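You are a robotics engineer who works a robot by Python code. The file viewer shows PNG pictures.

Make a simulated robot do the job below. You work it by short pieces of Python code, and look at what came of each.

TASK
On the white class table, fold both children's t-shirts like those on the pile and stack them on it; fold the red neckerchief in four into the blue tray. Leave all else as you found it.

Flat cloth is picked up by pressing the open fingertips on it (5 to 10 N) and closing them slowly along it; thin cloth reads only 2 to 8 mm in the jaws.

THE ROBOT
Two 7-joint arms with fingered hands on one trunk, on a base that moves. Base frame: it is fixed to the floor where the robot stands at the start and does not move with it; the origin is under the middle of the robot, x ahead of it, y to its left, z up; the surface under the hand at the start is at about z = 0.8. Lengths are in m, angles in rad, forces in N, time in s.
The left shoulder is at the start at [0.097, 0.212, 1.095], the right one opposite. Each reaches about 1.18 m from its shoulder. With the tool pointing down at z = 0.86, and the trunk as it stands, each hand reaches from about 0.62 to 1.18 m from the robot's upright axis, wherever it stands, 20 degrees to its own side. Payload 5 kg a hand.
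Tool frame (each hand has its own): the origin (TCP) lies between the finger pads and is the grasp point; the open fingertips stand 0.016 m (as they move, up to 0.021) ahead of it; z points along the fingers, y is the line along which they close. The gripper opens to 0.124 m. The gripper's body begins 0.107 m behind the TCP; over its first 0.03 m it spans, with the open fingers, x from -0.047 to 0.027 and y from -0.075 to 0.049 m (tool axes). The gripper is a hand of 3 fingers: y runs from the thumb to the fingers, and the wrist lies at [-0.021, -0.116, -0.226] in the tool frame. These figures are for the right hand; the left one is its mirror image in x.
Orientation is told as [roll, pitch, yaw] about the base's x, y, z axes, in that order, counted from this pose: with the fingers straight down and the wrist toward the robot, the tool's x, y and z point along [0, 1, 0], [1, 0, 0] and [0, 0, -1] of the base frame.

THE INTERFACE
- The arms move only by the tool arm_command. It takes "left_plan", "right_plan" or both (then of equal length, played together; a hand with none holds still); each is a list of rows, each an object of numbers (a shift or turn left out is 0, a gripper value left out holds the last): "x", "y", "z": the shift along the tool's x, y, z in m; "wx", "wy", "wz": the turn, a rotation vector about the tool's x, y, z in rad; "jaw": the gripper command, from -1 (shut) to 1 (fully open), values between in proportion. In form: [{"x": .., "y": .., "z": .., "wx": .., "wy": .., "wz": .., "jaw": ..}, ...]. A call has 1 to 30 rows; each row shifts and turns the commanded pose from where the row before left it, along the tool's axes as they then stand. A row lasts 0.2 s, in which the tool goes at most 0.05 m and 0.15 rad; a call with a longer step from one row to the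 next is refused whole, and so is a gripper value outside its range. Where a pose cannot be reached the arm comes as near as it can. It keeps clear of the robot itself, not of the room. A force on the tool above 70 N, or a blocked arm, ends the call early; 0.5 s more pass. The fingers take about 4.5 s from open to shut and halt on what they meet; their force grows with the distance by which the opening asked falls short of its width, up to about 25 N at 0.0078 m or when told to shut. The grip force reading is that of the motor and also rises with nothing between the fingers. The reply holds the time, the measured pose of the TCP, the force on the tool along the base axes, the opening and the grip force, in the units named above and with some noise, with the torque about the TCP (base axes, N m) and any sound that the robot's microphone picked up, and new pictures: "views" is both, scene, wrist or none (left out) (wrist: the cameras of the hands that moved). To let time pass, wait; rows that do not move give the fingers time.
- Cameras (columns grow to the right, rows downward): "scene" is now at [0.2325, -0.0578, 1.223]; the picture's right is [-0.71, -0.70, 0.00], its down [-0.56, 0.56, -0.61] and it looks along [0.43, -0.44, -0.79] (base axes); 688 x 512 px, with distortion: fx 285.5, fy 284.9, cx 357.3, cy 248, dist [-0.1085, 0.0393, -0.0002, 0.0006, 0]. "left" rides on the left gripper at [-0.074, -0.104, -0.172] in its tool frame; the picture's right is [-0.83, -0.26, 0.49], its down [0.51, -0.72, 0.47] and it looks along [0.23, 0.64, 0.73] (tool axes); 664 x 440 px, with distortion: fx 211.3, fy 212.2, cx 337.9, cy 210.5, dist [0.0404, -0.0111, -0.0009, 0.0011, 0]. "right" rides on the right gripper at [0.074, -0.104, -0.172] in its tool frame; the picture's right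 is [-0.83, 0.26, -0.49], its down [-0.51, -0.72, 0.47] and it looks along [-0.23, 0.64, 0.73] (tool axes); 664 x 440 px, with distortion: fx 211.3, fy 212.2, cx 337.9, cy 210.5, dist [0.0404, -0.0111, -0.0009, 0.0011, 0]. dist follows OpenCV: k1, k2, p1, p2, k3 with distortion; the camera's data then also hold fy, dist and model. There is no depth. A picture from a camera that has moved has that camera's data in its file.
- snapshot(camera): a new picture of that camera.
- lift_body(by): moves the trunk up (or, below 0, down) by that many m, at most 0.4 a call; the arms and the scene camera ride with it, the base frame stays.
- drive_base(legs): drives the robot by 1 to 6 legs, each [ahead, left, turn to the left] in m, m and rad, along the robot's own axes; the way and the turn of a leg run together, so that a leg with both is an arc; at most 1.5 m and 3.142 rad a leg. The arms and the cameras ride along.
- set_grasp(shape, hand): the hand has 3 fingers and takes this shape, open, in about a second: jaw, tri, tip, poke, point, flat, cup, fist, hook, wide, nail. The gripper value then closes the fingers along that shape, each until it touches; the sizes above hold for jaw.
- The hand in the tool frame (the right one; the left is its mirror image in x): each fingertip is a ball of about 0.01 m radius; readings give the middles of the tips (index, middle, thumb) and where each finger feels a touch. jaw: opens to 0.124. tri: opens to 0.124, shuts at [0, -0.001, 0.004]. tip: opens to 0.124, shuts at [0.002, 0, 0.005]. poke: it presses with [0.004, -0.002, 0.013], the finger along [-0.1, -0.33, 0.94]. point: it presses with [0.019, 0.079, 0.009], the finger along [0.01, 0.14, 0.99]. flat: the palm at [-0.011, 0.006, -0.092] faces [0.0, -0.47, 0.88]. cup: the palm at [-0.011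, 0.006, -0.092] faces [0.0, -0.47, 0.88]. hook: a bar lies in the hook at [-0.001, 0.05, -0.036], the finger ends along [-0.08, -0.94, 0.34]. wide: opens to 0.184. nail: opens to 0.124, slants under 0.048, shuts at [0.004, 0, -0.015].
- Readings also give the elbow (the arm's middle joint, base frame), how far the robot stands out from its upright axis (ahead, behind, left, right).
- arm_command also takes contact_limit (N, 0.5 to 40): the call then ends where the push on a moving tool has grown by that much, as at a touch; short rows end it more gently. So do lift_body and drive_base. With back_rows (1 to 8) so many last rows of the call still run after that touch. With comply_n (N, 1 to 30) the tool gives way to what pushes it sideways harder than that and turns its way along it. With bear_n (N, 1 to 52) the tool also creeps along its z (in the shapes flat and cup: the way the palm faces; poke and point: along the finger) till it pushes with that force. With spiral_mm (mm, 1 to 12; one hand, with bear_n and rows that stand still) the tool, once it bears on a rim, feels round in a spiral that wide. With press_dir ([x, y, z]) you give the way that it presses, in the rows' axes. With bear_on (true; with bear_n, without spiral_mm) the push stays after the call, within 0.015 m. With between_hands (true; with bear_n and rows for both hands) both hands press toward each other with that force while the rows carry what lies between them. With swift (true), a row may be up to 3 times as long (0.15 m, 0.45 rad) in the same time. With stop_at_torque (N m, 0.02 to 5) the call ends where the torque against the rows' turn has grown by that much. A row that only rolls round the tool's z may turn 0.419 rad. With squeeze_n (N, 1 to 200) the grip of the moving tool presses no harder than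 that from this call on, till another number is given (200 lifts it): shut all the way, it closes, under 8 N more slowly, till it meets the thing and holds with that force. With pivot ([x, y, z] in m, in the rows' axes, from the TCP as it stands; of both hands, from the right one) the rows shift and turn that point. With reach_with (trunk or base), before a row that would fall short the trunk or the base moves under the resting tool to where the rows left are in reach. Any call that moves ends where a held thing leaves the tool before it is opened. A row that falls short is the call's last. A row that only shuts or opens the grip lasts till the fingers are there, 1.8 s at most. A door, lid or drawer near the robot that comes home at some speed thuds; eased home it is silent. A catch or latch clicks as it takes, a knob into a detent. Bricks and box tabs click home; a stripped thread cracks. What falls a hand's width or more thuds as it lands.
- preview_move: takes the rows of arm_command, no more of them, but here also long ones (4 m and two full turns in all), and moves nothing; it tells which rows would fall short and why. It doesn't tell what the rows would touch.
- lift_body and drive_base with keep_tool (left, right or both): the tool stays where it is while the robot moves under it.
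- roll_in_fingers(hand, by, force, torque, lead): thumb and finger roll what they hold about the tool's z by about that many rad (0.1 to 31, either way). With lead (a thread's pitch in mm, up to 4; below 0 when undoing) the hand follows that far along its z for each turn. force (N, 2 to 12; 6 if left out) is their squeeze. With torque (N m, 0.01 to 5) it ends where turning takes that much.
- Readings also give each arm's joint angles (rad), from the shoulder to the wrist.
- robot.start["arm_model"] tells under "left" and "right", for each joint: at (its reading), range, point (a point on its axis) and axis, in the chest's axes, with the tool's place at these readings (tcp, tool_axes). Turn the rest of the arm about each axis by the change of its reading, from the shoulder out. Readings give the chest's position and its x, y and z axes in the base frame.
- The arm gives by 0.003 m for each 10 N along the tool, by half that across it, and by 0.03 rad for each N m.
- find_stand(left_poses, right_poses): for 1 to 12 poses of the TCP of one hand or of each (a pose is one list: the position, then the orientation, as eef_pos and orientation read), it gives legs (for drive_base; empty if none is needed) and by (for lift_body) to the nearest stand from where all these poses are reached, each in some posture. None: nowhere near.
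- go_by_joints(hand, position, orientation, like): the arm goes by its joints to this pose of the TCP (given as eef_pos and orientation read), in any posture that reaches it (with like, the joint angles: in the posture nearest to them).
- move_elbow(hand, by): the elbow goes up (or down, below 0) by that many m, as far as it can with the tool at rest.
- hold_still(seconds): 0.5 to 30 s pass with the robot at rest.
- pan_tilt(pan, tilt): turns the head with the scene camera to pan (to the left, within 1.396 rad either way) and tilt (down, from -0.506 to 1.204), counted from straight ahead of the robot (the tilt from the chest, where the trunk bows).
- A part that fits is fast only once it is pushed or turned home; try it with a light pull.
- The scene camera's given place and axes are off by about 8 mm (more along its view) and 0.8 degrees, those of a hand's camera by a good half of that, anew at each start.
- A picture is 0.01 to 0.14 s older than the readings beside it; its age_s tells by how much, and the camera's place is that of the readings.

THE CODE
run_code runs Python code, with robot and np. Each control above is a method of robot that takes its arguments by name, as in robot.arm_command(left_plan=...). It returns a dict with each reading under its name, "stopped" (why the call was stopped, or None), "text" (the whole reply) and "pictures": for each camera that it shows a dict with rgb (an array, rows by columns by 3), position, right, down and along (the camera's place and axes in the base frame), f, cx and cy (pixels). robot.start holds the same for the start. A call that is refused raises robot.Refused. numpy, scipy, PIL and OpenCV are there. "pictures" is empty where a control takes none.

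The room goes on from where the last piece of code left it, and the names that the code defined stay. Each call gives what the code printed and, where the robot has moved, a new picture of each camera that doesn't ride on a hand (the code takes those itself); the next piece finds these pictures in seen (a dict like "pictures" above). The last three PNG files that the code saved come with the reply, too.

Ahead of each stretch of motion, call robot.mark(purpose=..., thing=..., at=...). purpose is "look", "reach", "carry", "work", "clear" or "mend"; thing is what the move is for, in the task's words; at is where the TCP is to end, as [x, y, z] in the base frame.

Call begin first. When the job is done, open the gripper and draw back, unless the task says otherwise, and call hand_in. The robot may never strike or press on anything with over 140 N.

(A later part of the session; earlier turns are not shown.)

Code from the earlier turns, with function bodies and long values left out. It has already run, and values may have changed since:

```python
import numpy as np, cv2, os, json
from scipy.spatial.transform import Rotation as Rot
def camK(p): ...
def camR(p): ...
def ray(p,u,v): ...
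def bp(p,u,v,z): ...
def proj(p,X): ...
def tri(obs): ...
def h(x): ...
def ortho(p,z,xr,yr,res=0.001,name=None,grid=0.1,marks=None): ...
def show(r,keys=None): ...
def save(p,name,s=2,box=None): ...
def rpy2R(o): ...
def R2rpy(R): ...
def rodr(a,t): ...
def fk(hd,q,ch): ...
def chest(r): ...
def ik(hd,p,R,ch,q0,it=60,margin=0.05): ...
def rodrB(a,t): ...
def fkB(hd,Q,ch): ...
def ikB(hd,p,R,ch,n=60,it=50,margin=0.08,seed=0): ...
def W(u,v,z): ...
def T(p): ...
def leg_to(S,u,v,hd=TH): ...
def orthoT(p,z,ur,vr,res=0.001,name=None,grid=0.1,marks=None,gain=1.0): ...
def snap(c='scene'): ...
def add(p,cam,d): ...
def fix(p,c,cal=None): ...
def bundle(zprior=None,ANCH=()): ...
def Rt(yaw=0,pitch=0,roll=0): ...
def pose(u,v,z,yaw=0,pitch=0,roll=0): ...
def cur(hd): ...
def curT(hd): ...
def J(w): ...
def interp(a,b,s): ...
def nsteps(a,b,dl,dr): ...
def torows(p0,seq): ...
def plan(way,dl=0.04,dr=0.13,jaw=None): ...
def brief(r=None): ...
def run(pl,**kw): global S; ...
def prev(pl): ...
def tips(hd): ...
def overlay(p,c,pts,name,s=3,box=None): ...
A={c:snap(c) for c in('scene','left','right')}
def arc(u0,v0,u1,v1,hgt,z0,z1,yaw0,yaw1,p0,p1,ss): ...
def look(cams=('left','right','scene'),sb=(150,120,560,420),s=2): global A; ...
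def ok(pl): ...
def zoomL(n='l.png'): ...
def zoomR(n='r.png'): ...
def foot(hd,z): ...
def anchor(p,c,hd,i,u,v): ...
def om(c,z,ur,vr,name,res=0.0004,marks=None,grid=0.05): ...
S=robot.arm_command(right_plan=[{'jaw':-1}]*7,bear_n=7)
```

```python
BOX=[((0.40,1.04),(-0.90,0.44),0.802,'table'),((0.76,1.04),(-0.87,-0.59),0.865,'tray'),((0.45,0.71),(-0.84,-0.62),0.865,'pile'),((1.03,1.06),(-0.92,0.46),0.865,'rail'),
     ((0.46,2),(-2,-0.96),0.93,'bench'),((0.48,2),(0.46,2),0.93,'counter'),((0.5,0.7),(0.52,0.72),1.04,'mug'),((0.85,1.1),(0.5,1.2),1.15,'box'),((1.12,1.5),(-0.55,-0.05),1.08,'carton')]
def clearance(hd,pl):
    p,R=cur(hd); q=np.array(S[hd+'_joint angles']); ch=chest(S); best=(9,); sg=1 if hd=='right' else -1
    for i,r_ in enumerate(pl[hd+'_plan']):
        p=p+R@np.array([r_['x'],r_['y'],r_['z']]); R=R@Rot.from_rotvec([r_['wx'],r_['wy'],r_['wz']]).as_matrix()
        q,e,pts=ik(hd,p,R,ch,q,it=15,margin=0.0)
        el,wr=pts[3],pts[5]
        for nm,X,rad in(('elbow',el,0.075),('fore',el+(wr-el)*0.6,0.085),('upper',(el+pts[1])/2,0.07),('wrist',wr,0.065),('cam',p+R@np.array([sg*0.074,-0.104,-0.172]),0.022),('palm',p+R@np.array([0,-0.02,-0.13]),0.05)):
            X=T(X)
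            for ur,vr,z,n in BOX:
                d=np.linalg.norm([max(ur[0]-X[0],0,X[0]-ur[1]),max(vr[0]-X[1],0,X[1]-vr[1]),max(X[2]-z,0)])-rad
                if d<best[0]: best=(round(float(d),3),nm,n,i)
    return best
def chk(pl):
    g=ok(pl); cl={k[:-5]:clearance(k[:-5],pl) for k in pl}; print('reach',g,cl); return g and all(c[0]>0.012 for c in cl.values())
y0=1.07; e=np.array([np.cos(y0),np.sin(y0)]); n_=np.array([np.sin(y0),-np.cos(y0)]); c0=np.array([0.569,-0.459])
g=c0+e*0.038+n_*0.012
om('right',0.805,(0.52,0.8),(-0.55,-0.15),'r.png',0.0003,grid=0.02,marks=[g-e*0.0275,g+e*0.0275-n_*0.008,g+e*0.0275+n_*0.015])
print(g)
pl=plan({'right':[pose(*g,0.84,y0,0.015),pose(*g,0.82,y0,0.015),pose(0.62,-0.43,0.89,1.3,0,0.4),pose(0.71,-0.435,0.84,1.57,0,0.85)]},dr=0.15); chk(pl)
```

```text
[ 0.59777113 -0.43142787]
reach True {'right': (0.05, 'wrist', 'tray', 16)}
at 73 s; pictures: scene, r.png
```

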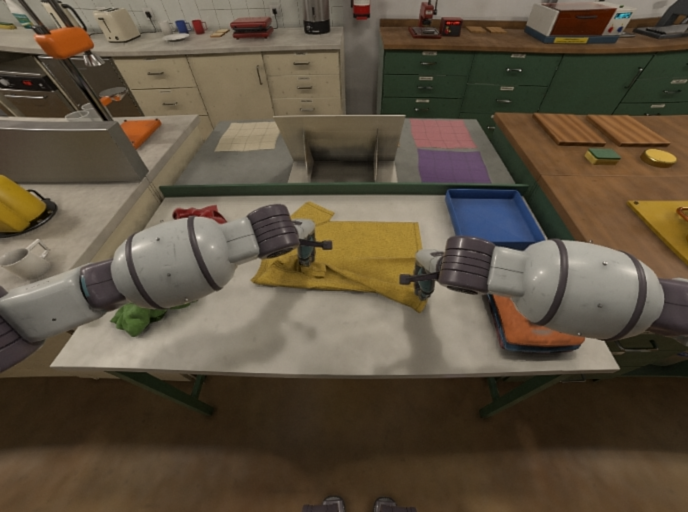

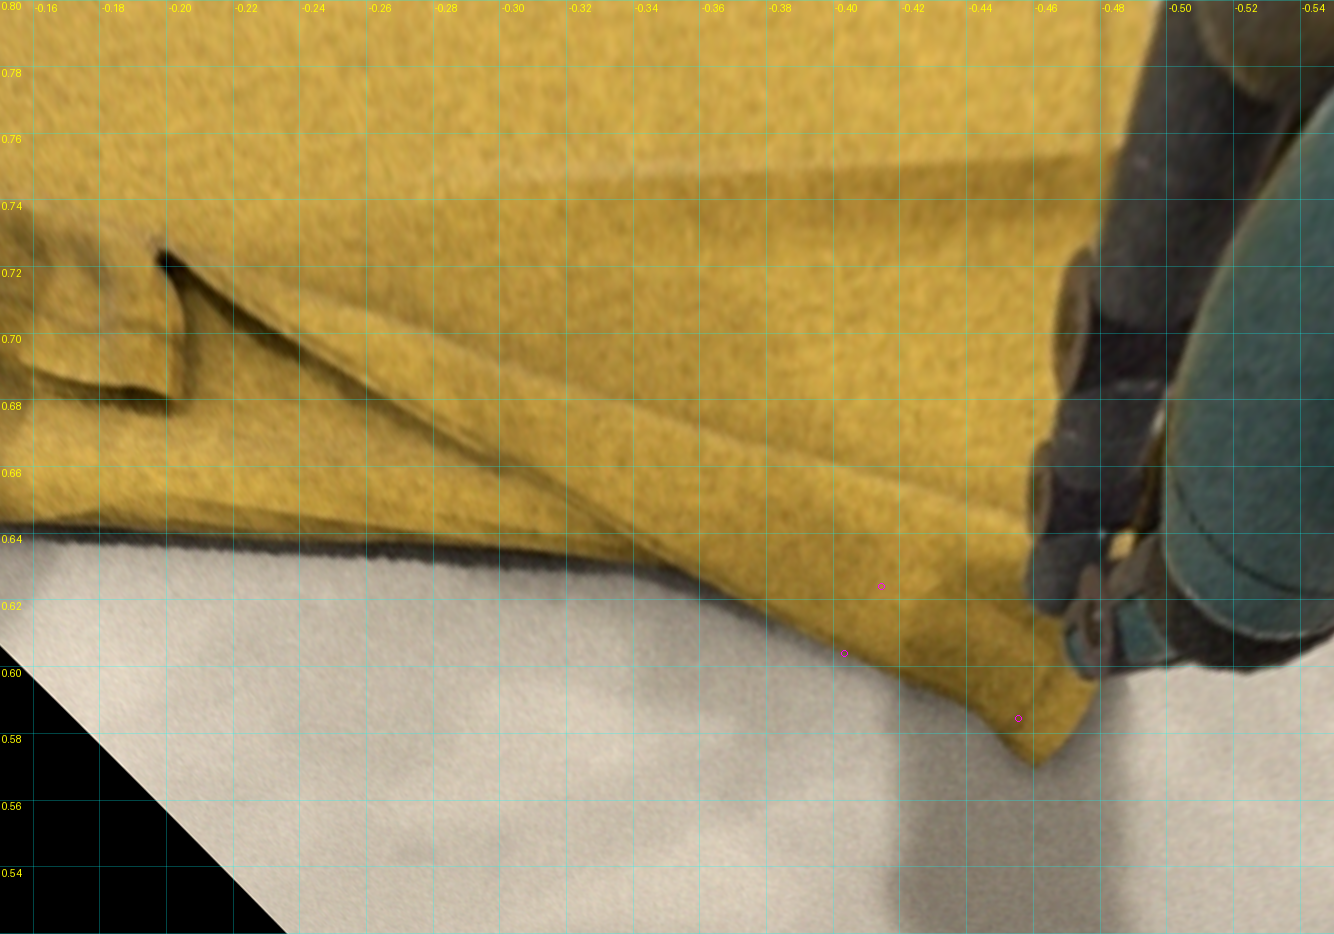

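```python
def pinch(hands,w,zc=0.812,f=7,shift=None):
    """descend from the hover to touch, press, close"""
    way={}
    for k in hands:
        p,R=cur(k); way[k]=[(np.array([p[0],p[1],zc]),R)]
    global S
    run(plan(way,dl=0.004),contact_limit=3)
    n=int(np.ceil(w/0.0055))+3
    S=robot.arm_command(**{k+'_plan':[{}]*4+[{'jaw':-1,'y':(shift or {}).get(k,0)/(n-3)}]*(n-3)+[{'jaw':-1}]*3 for k in hands},bear_n=f); brief()
g=(0.603,-0.436)
run(plan({'right':[pose(*g,0.836,y0,0.015)]},jaw={'right':J(0.036)}))
pinch(['right'],0.036)
look(()); zoomR('l.png')
run(plan({'right':[pose(0.603,-0.436,0.835,y0,0.0),pose(0.625,-0.44,0.885,1.3,0,0.35)]},dl=[0.008,0.015]))
look(()); save(A['right'],'r.png'); om('scene',0.81,(0.55,1.05),(-0.6,0.1),'a.png',0.0007)
```

```text
t 75.2 stopped None
  left [ 0.6927 -0.1669  0.8566  0.007   0.019  -0.    ] F [0.4, 0.3, -0.2] w 0.0 g 3.1 elb [0.36 0.24 1.1 ]
  right [ 0.6031 -0.4363  0.8351  1.064   0.018   0.004 ] F [0.0, -0.2, 0.0] w 0.0357 g 0.1 elb [ 0.35 -0.91  1.19]
t 77.0 stopped stopped in row 6 (right hand): the force on the tool changed by as much as was asked; the commanded pose now lies on the row's line, as far along as the tool got
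  left [ 0.6925 -0.1671  0.8571  0.007   0.017   0.    ] F [0.4, 0.1, -0.2] w 0.0 g 3.1 elb [0.36 0.24 1.1 ]
  right [ 0.6026 -0.4357  0.8217  1.066   0.016   0.002 ] F [-0.3, 0.6, 1.7] w 0.0357 g 0.0 elb [ 0.35 -0.9   1.19]
t 81.9 stopped None
  left [ 0.6924 -0.167   0.8574  0.007   0.017   0.    ] F [0.2, 0.1, -0.2] w 0.0 g 24.6 elb [0.36 0.24 1.1 ]
  right [ 0.6034 -0.436   0.8196  1.064   0.016   0.002 ] F [1.0, -0.8, 6.9] w 0.0 g 24.7 elb [ 0.35 -0.9   1.18]
t 84.9 stopped None
  left [ 0.6927 -0.1671  0.8574  0.007   0.017   0.    ] F [0.5, -0.2, -0.1] w 0.0 g 24.9 elb [0.36 0.24 1.1 ]
  right [ 0.6244 -0.4399  0.8823  1.305   0.002   0.354 ] F [0.0, 0.4, -0.1] w 0.0 g 25.2 elb [ 0.39 -0.88  1.2 ]
at 85 s; pictures: scene, l.png, r.png, a.png
```

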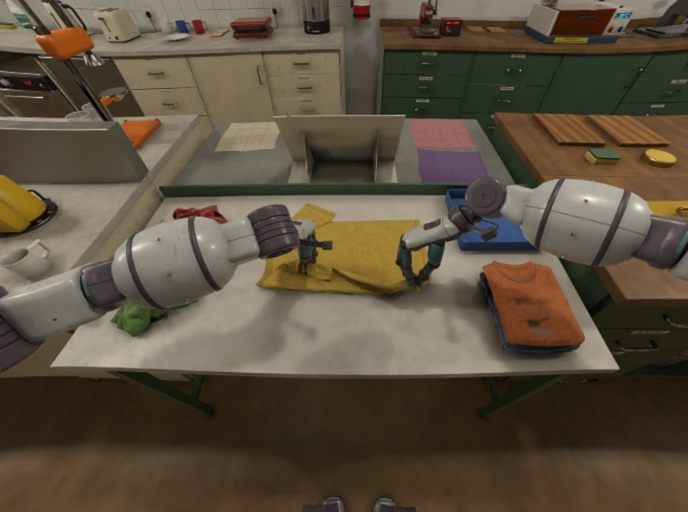

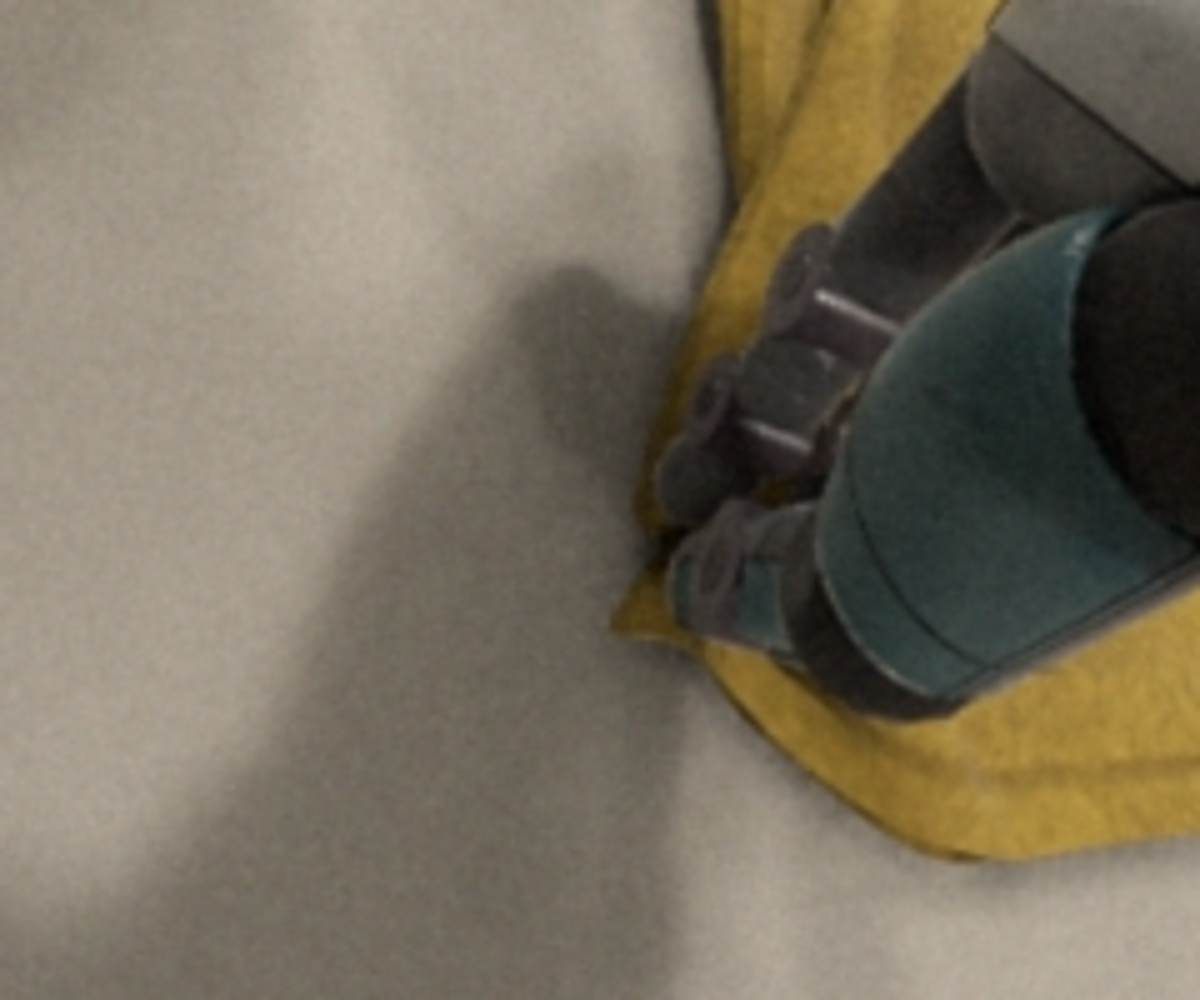

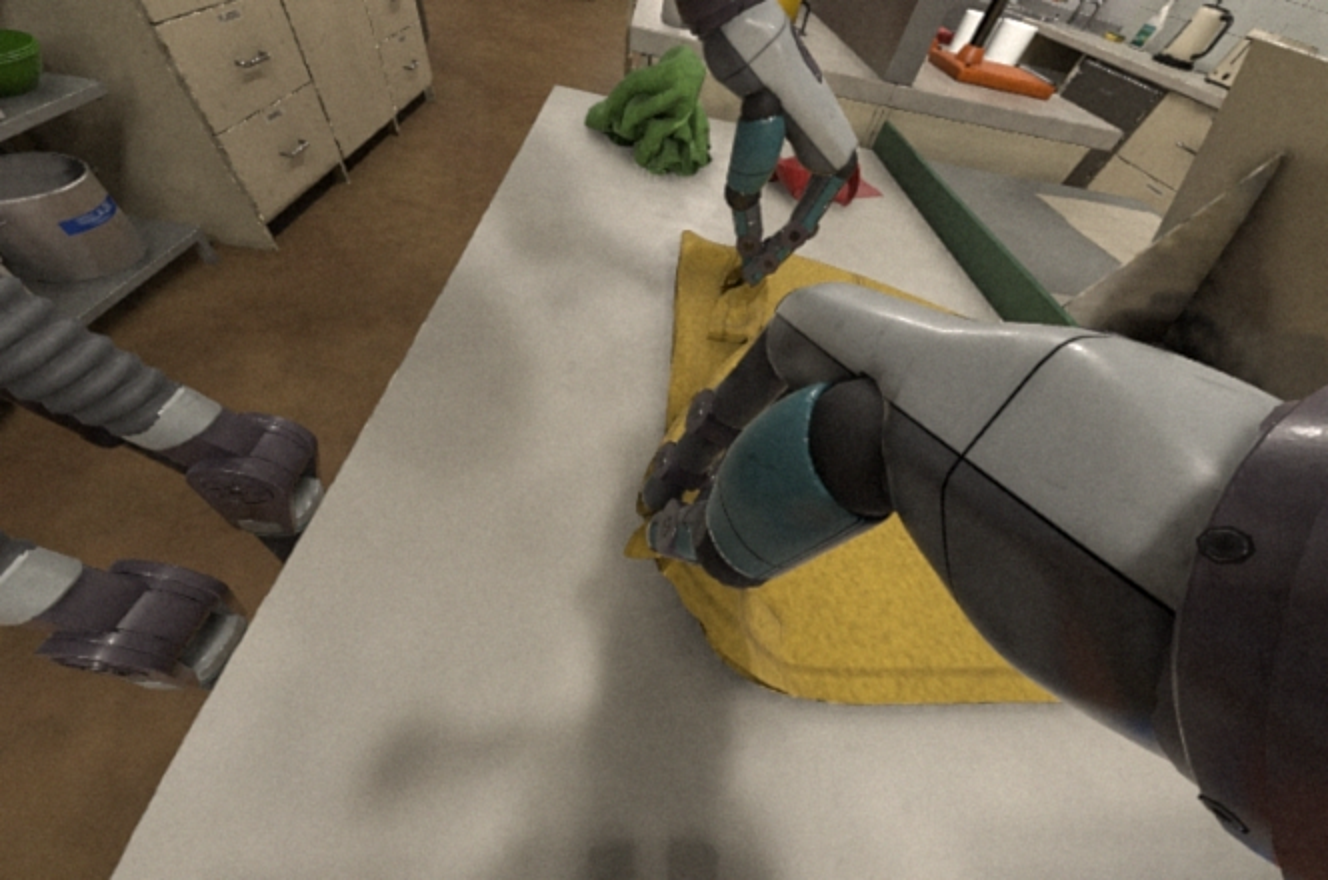

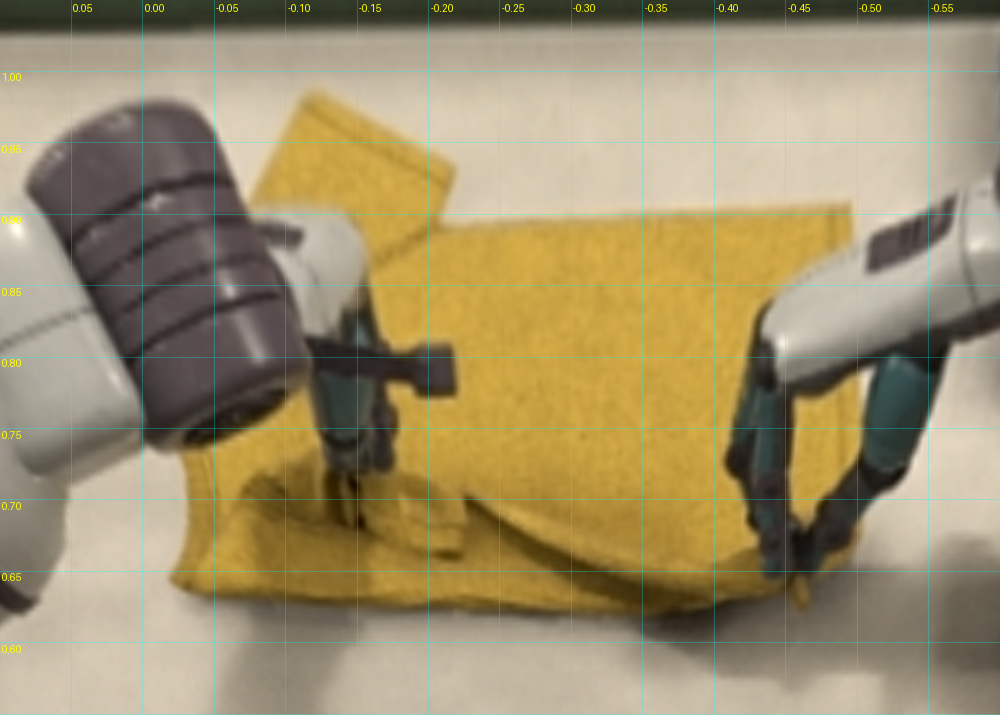

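```python
pl=plan({'right':[pose(0.665,-0.447,0.877,1.45,0,0.6),pose(0.695,-0.45,0.856,1.57,0,0.8),pose(0.708,-0.45,0.836,1.57,0,0.9)]},dl=0.015)
if chk(pl): run(pl)
look(()); save(A['right'],'r.png'); save(A['left'],'l.png'); om('scene',0.81,(0.55,1.05),(-0.6,0.1),'a.png',0.0007)
```

```text
reach True {'right': (0.033, 'wrist', 'tray', 7)}
t 89.8 stopped None
  left [ 0.6925 -0.1673  0.8576  0.007   0.017   0.    ] F [0.3, 0.1, 0.1] w 0.0 g 25.1 elb [0.36 0.24 1.1 ]
  right [ 0.7079 -0.4505  0.8365  1.569   0.      0.901 ] F [-0.9, 0.8, -0.2] w 0.0 g 25.3 elb [ 0.51 -0.68  1.13]
at 90 s; pictures: scene, r.png, l.png, a.png
```

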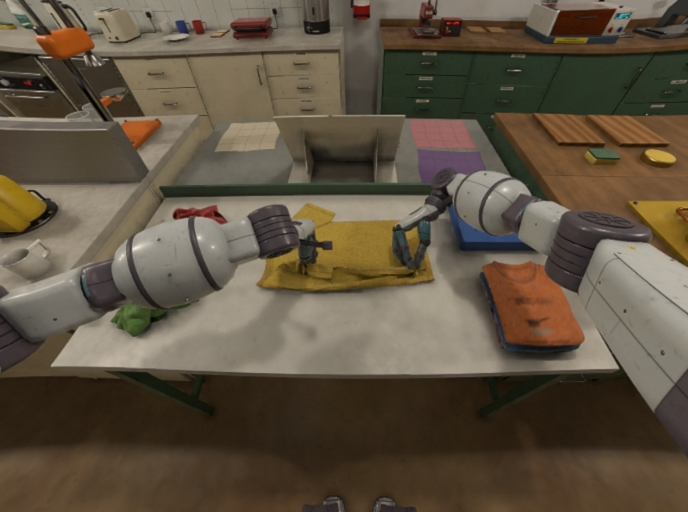

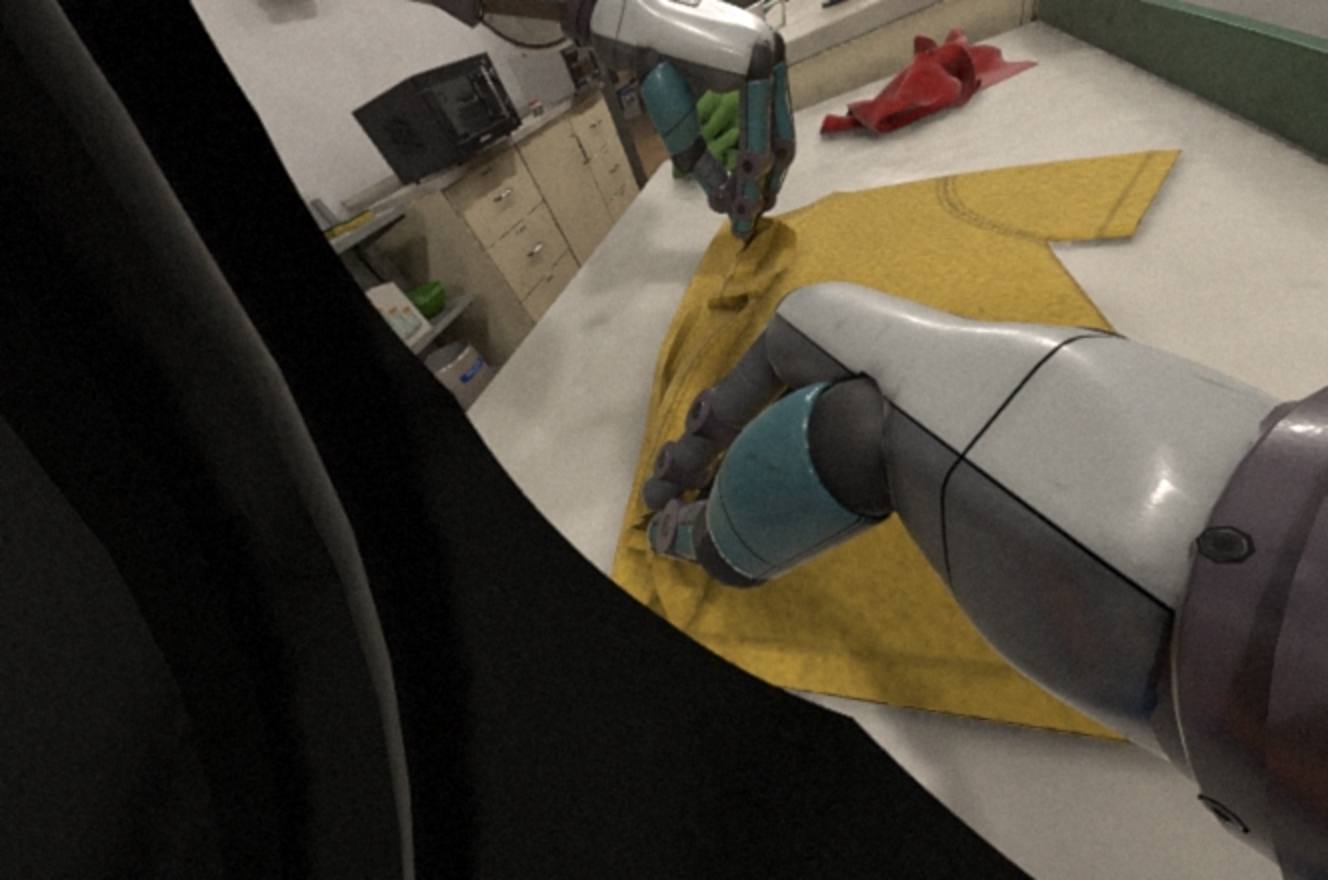

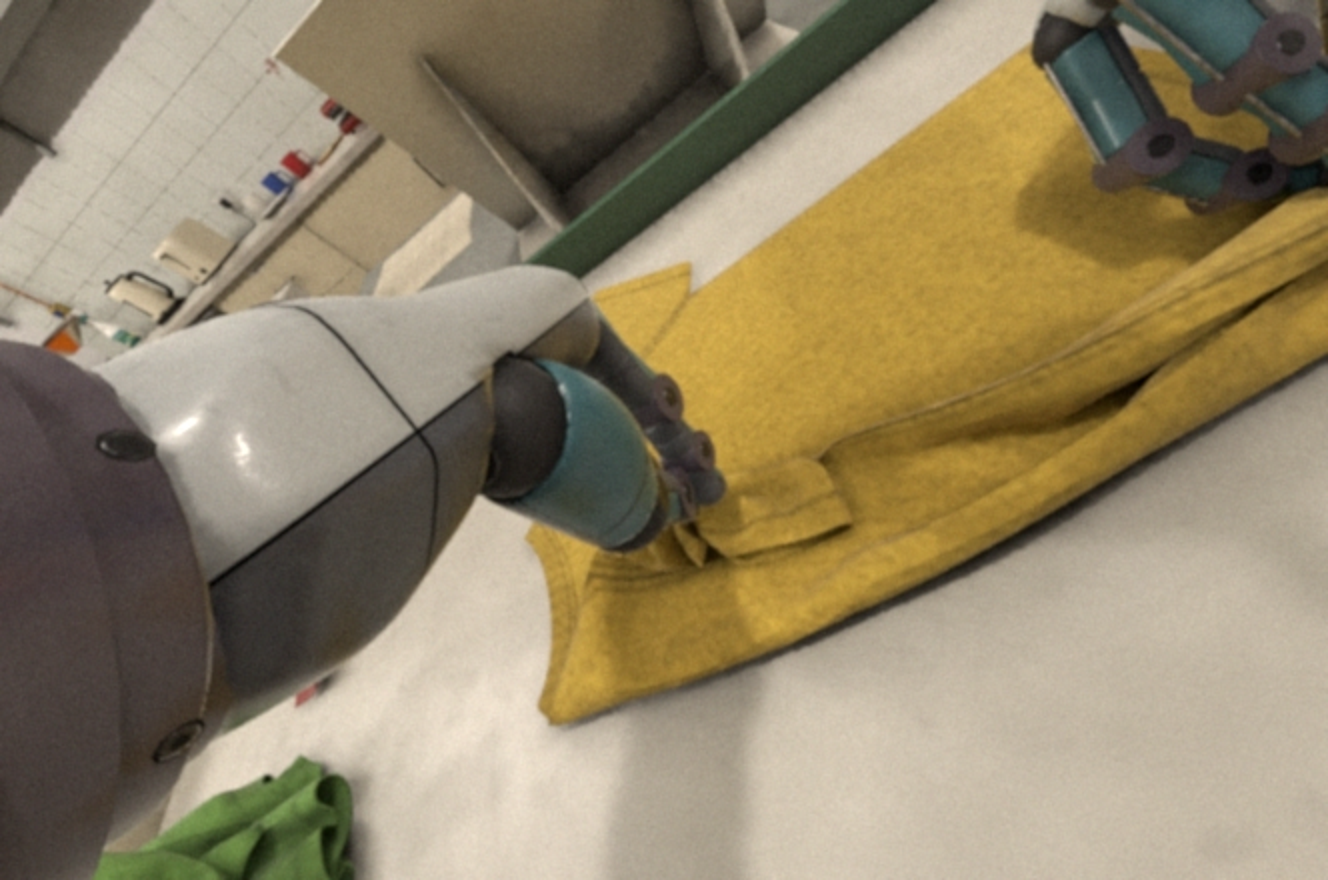

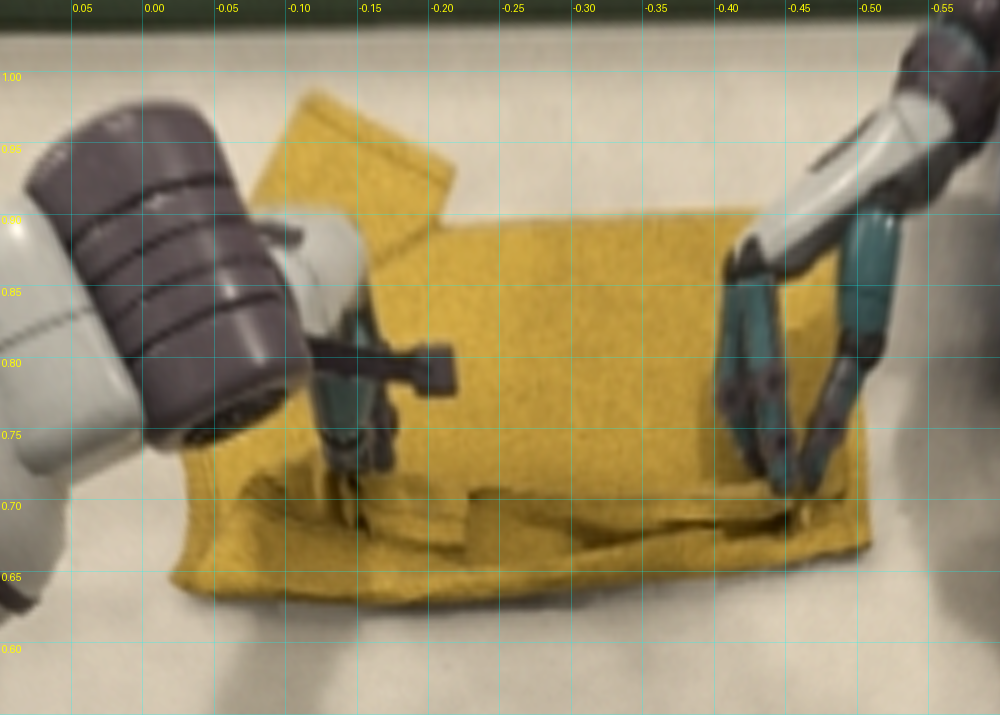

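```python
save(A['right'],'r.png',8,(320,85,450,185))
om('left',0.82,(0.6,0.78),(-0.3,0.0),'l.png',0.00025,grid=0.02)
om('scene',0.82,(0.6,0.78),(-0.3,0.0),'a.png',0.00025,grid=0.02)
```

```text
at 90 s; pictures: r.png, l.png, a.png
```

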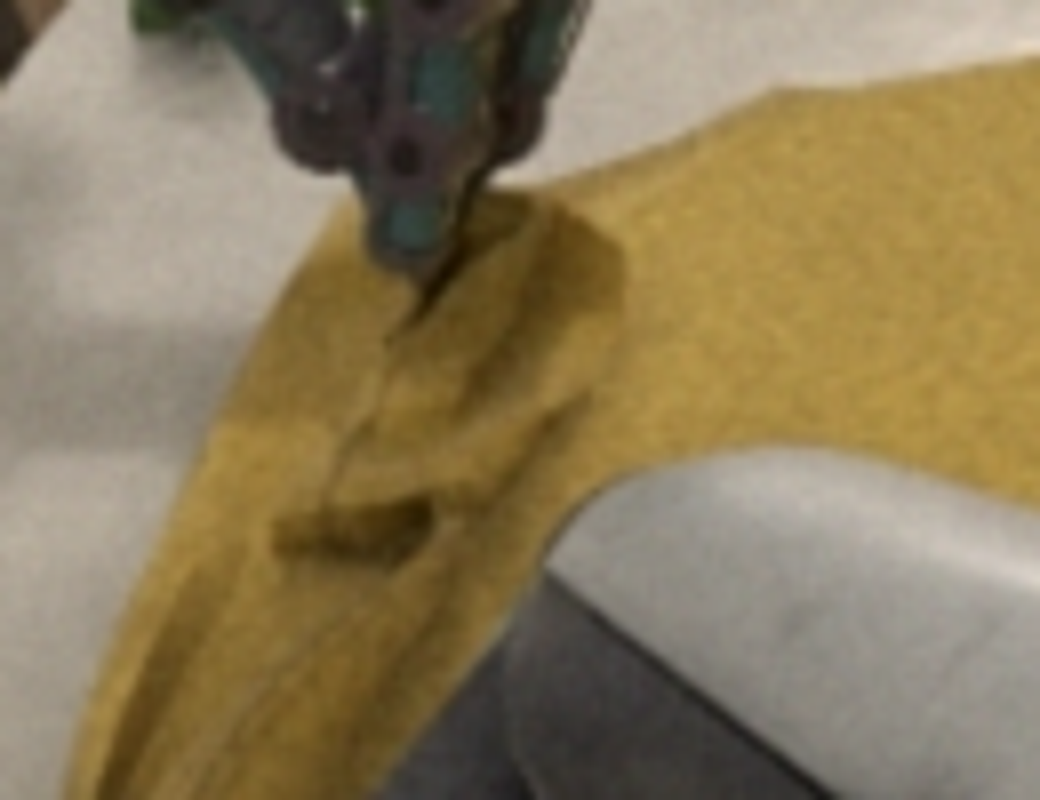

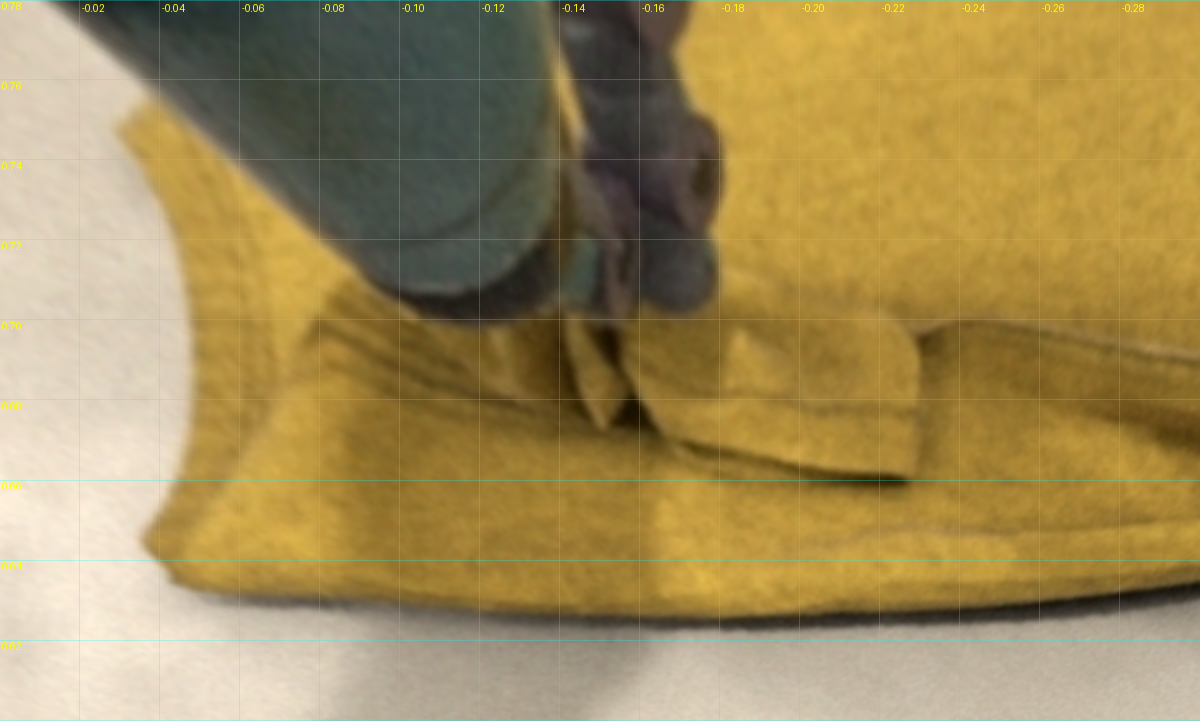

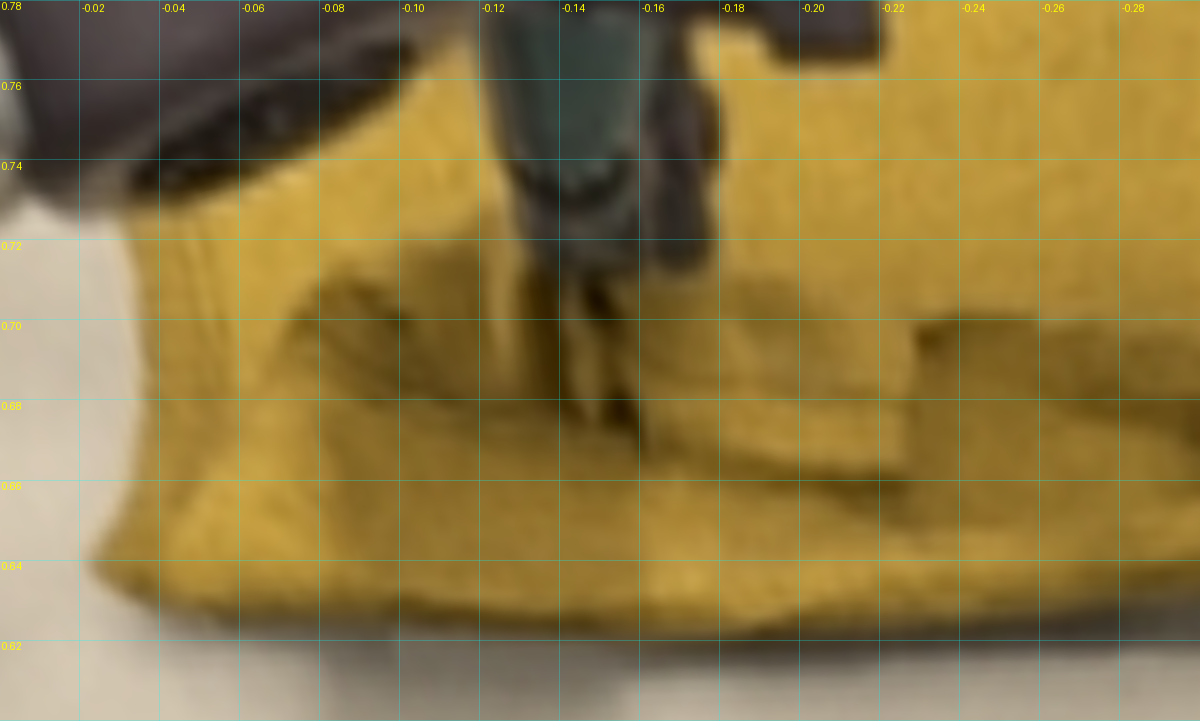

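```python
robot.mark(purpose='mend',thing='yellow t-shirt: open the lumpy near flap',at=list(W(0.48,-0.14,0.83)))
run(plan({'left':[pose(0.698,-0.142,0.86,0,0.015)]*6+[pose(0.698,-0.142,0.826,0,0.015)]},dl=0.008,jaw={'left':J(0.056)}),contact_limit=3)
S=robot.arm_command(left_plan=[{'jaw':-1}]*12); brief()
look(()); zoomL()
run(plan({'left':[pose(0.685,-0.142,0.865,0,0.015)],'right':[pose(0.68,-0.452,0.865,1.5,0,0.65)]},dl=0.012))
look(()); save(A['left'],'r.png'); om('scene',0.81,(0.45,1.05),(-0.6,0.1),'a.png',0.0007)
```

```text
t 94.3 stopped None
  left [ 0.6981 -0.1419  0.8256 -0.002   0.019   0.    ] F [0.5, -0.3, -0.2] w 0.0562 g 0.1 elb [0.34 0.25 1.1 ]
  right [ 0.7082 -0.4503  0.8361  1.571   0.003   0.899 ] F [-0.2, 0.4, 0.1] w 0.0 g 25.1 elb [ 0.51 -0.68  1.13]
t 99.7 stopped None
  left [ 0.698  -0.1419  0.8259 -0.002   0.018  -0.    ] F [0.6, -0.2, 0.1] w 0.0 g 24.7 elb [0.34 0.25 1.1 ]
  right [ 0.7082 -0.4503  0.8362  1.571   0.002   0.899 ] F [-0.2, 0.6, 0.2] w 0.0 g 25.3 elb [ 0.51 -0.68  1.13]
t 101.0 stopped None
  left [ 0.685  -0.1418  0.8645 -0.002   0.018  -0.    ] F [0.7, 0.2, -0.6] w 0.0 g 25.4 elb [0.34 0.26 1.12]
  right [ 6.798e-01 -4.523e-01  8.644e-01  1.497e+00 -1.000e-03  6.510e-01] F [0.0, -0.2, -0.3] w 0.0 g 25.1 elb [ 0.46 -0.79  1.17]
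at 101 s; pictures: scene, l.png, r.png, a.png
```

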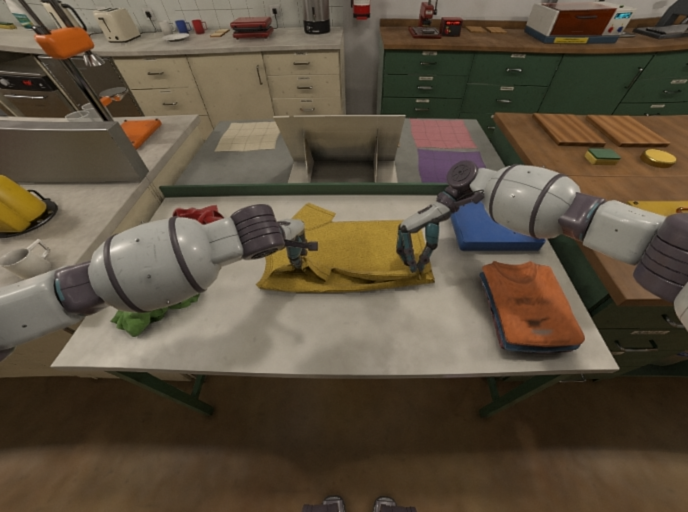

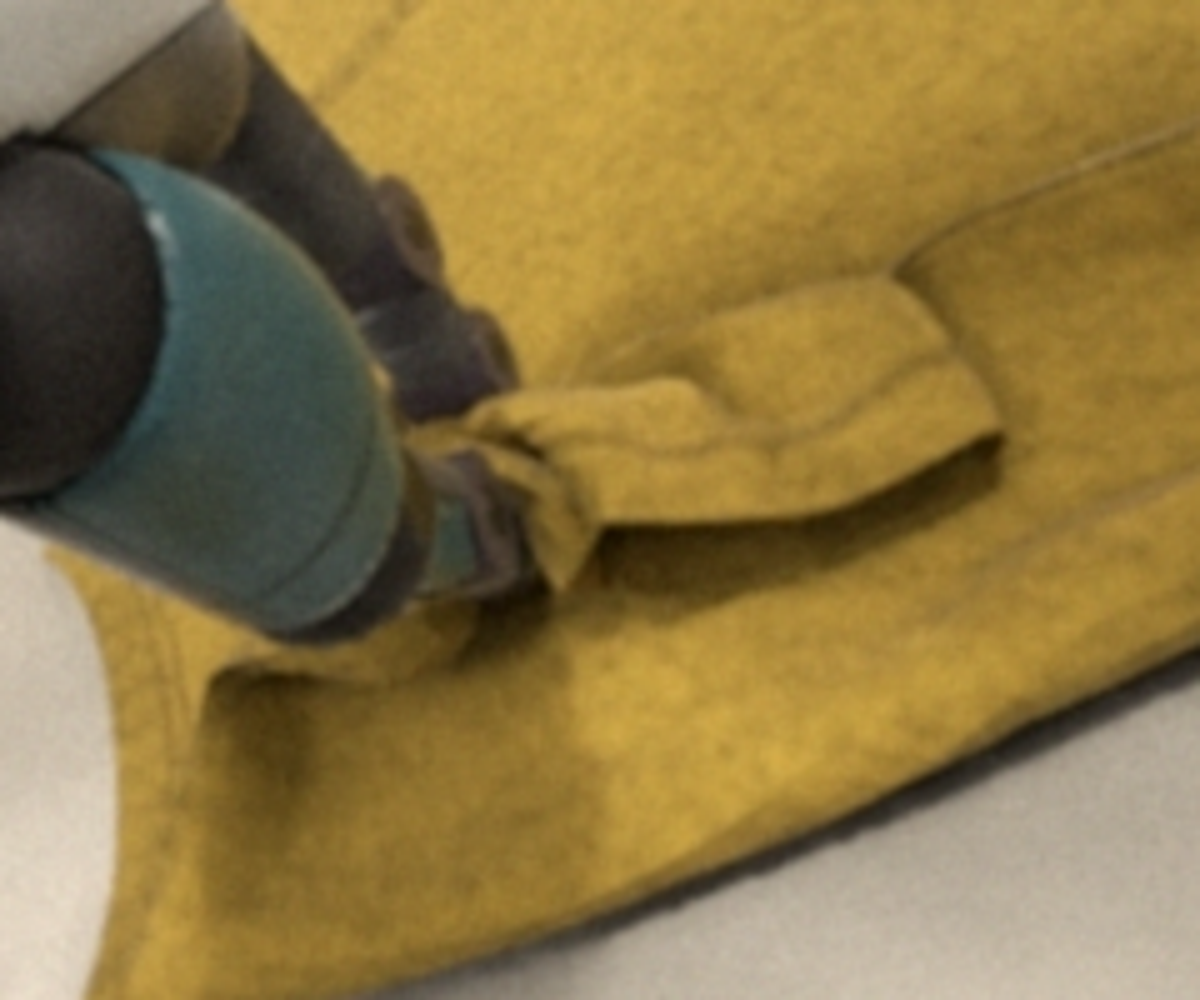

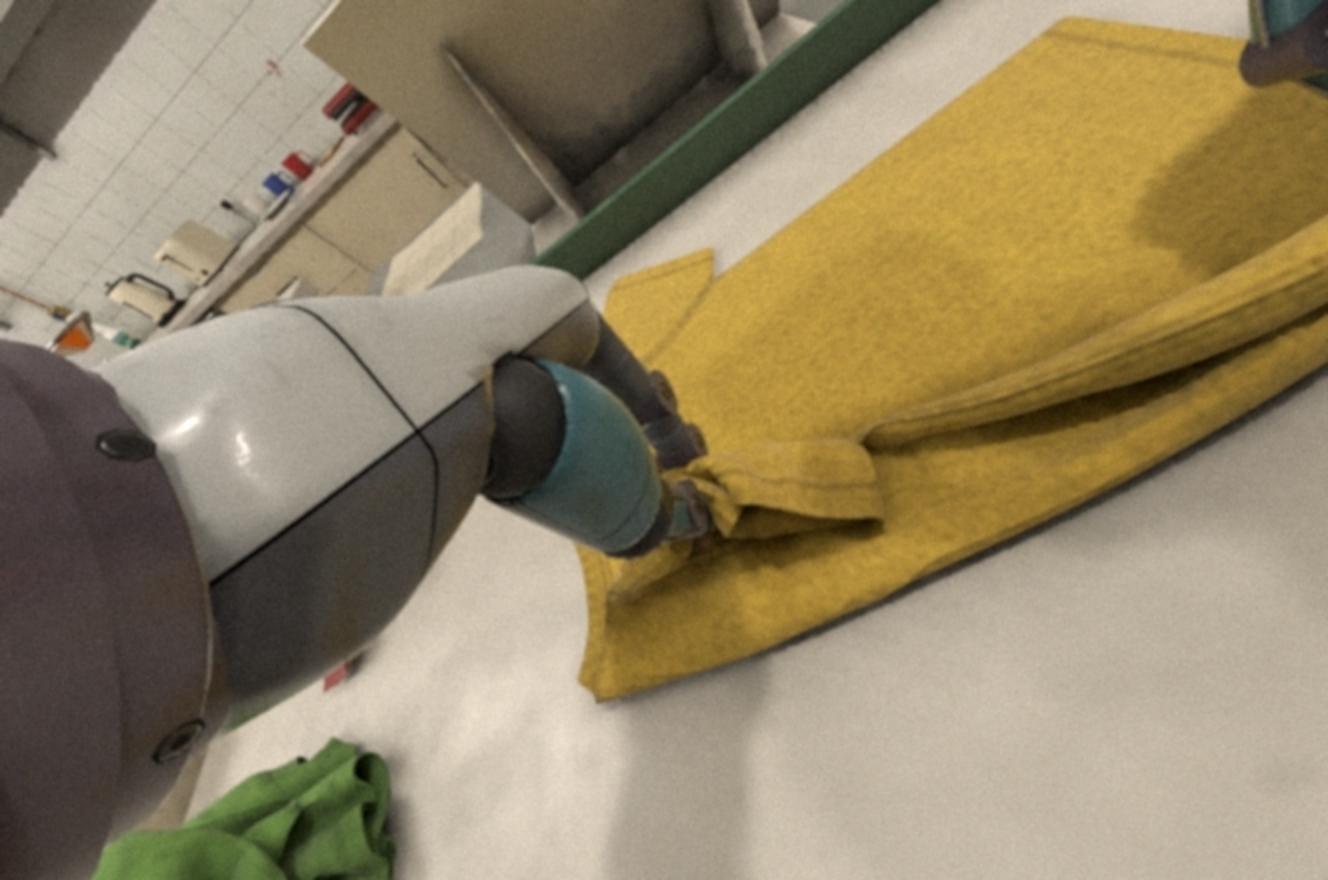

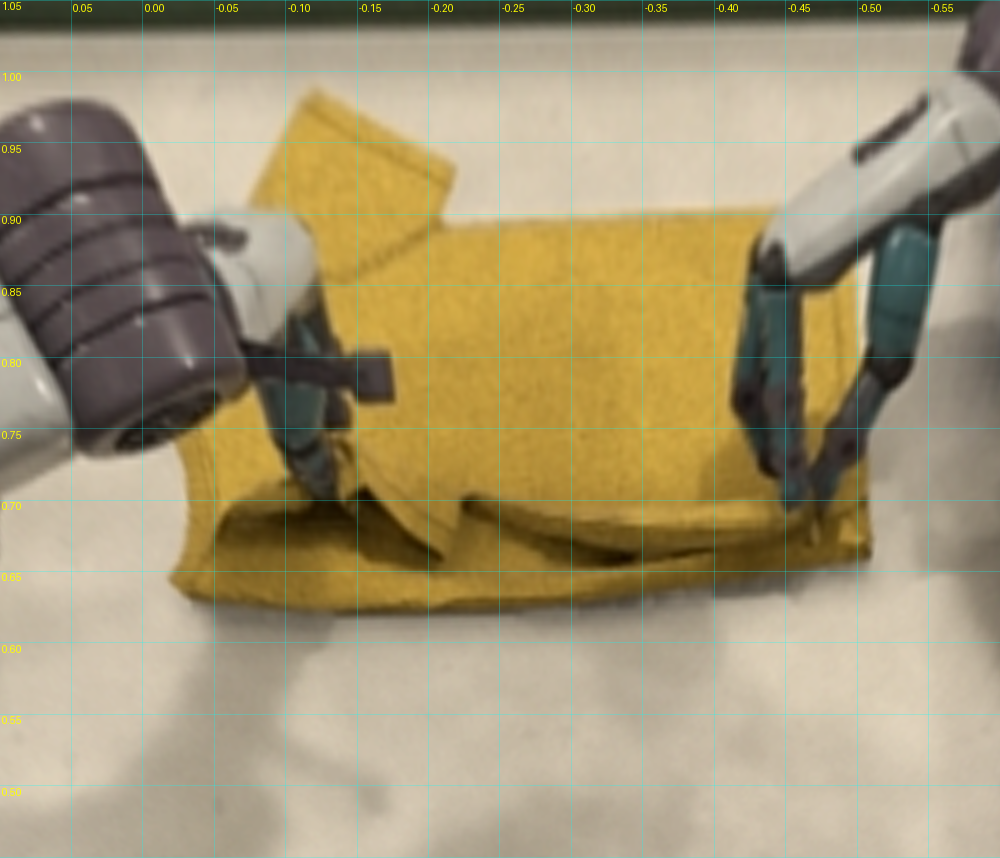

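```python
pl=plan({'left':[pose(0.62,-0.142,0.895,-0.08,0),pose(0.54,-0.142,0.875,-0.2,0),pose(0.495,-0.142,0.84,-0.28,0),pose(0.48,-0.142,0.826,-0.3,0)],
         'right':[pose(0.64,-0.452,0.88,1.4,0,0.35),pose(0.595,-0.45,0.86,1.3,0,0.1),pose(0.575,-0.447,0.836,1.25,0,0),pose(0.568,-0.446,0.826,1.25,0,0)]},dl=0.02)
if chk(pl): run(pl)
look(()); save(A['right'],'r.png'); save(A['left'],'l.png'); om('scene',0.81,(0.38,1.05),(-0.6,0.1),'a.png',0.0007)
```

```text
reach True {'left': (0.104, 'palm', 'table', 13), 'right': (0.104, 'palm', 'table', 13)}
t 104.5 stopped None
  left [ 0.4801 -0.1426  0.8251 -0.301  -0.007   0.004 ] F [0.6, -0.1, -0.1] w 0.0 g 25.0 elb [0.23 0.32 1.14]
  right [ 0.5679 -0.446   0.8265  1.253   0.      0.003 ] F [-0.2, -0.1, 0.6] w 0.0 g 24.6 elb [ 0.33 -0.92  1.2 ]
at 105 s; pictures: scene, r.png, l.png, a.png
```

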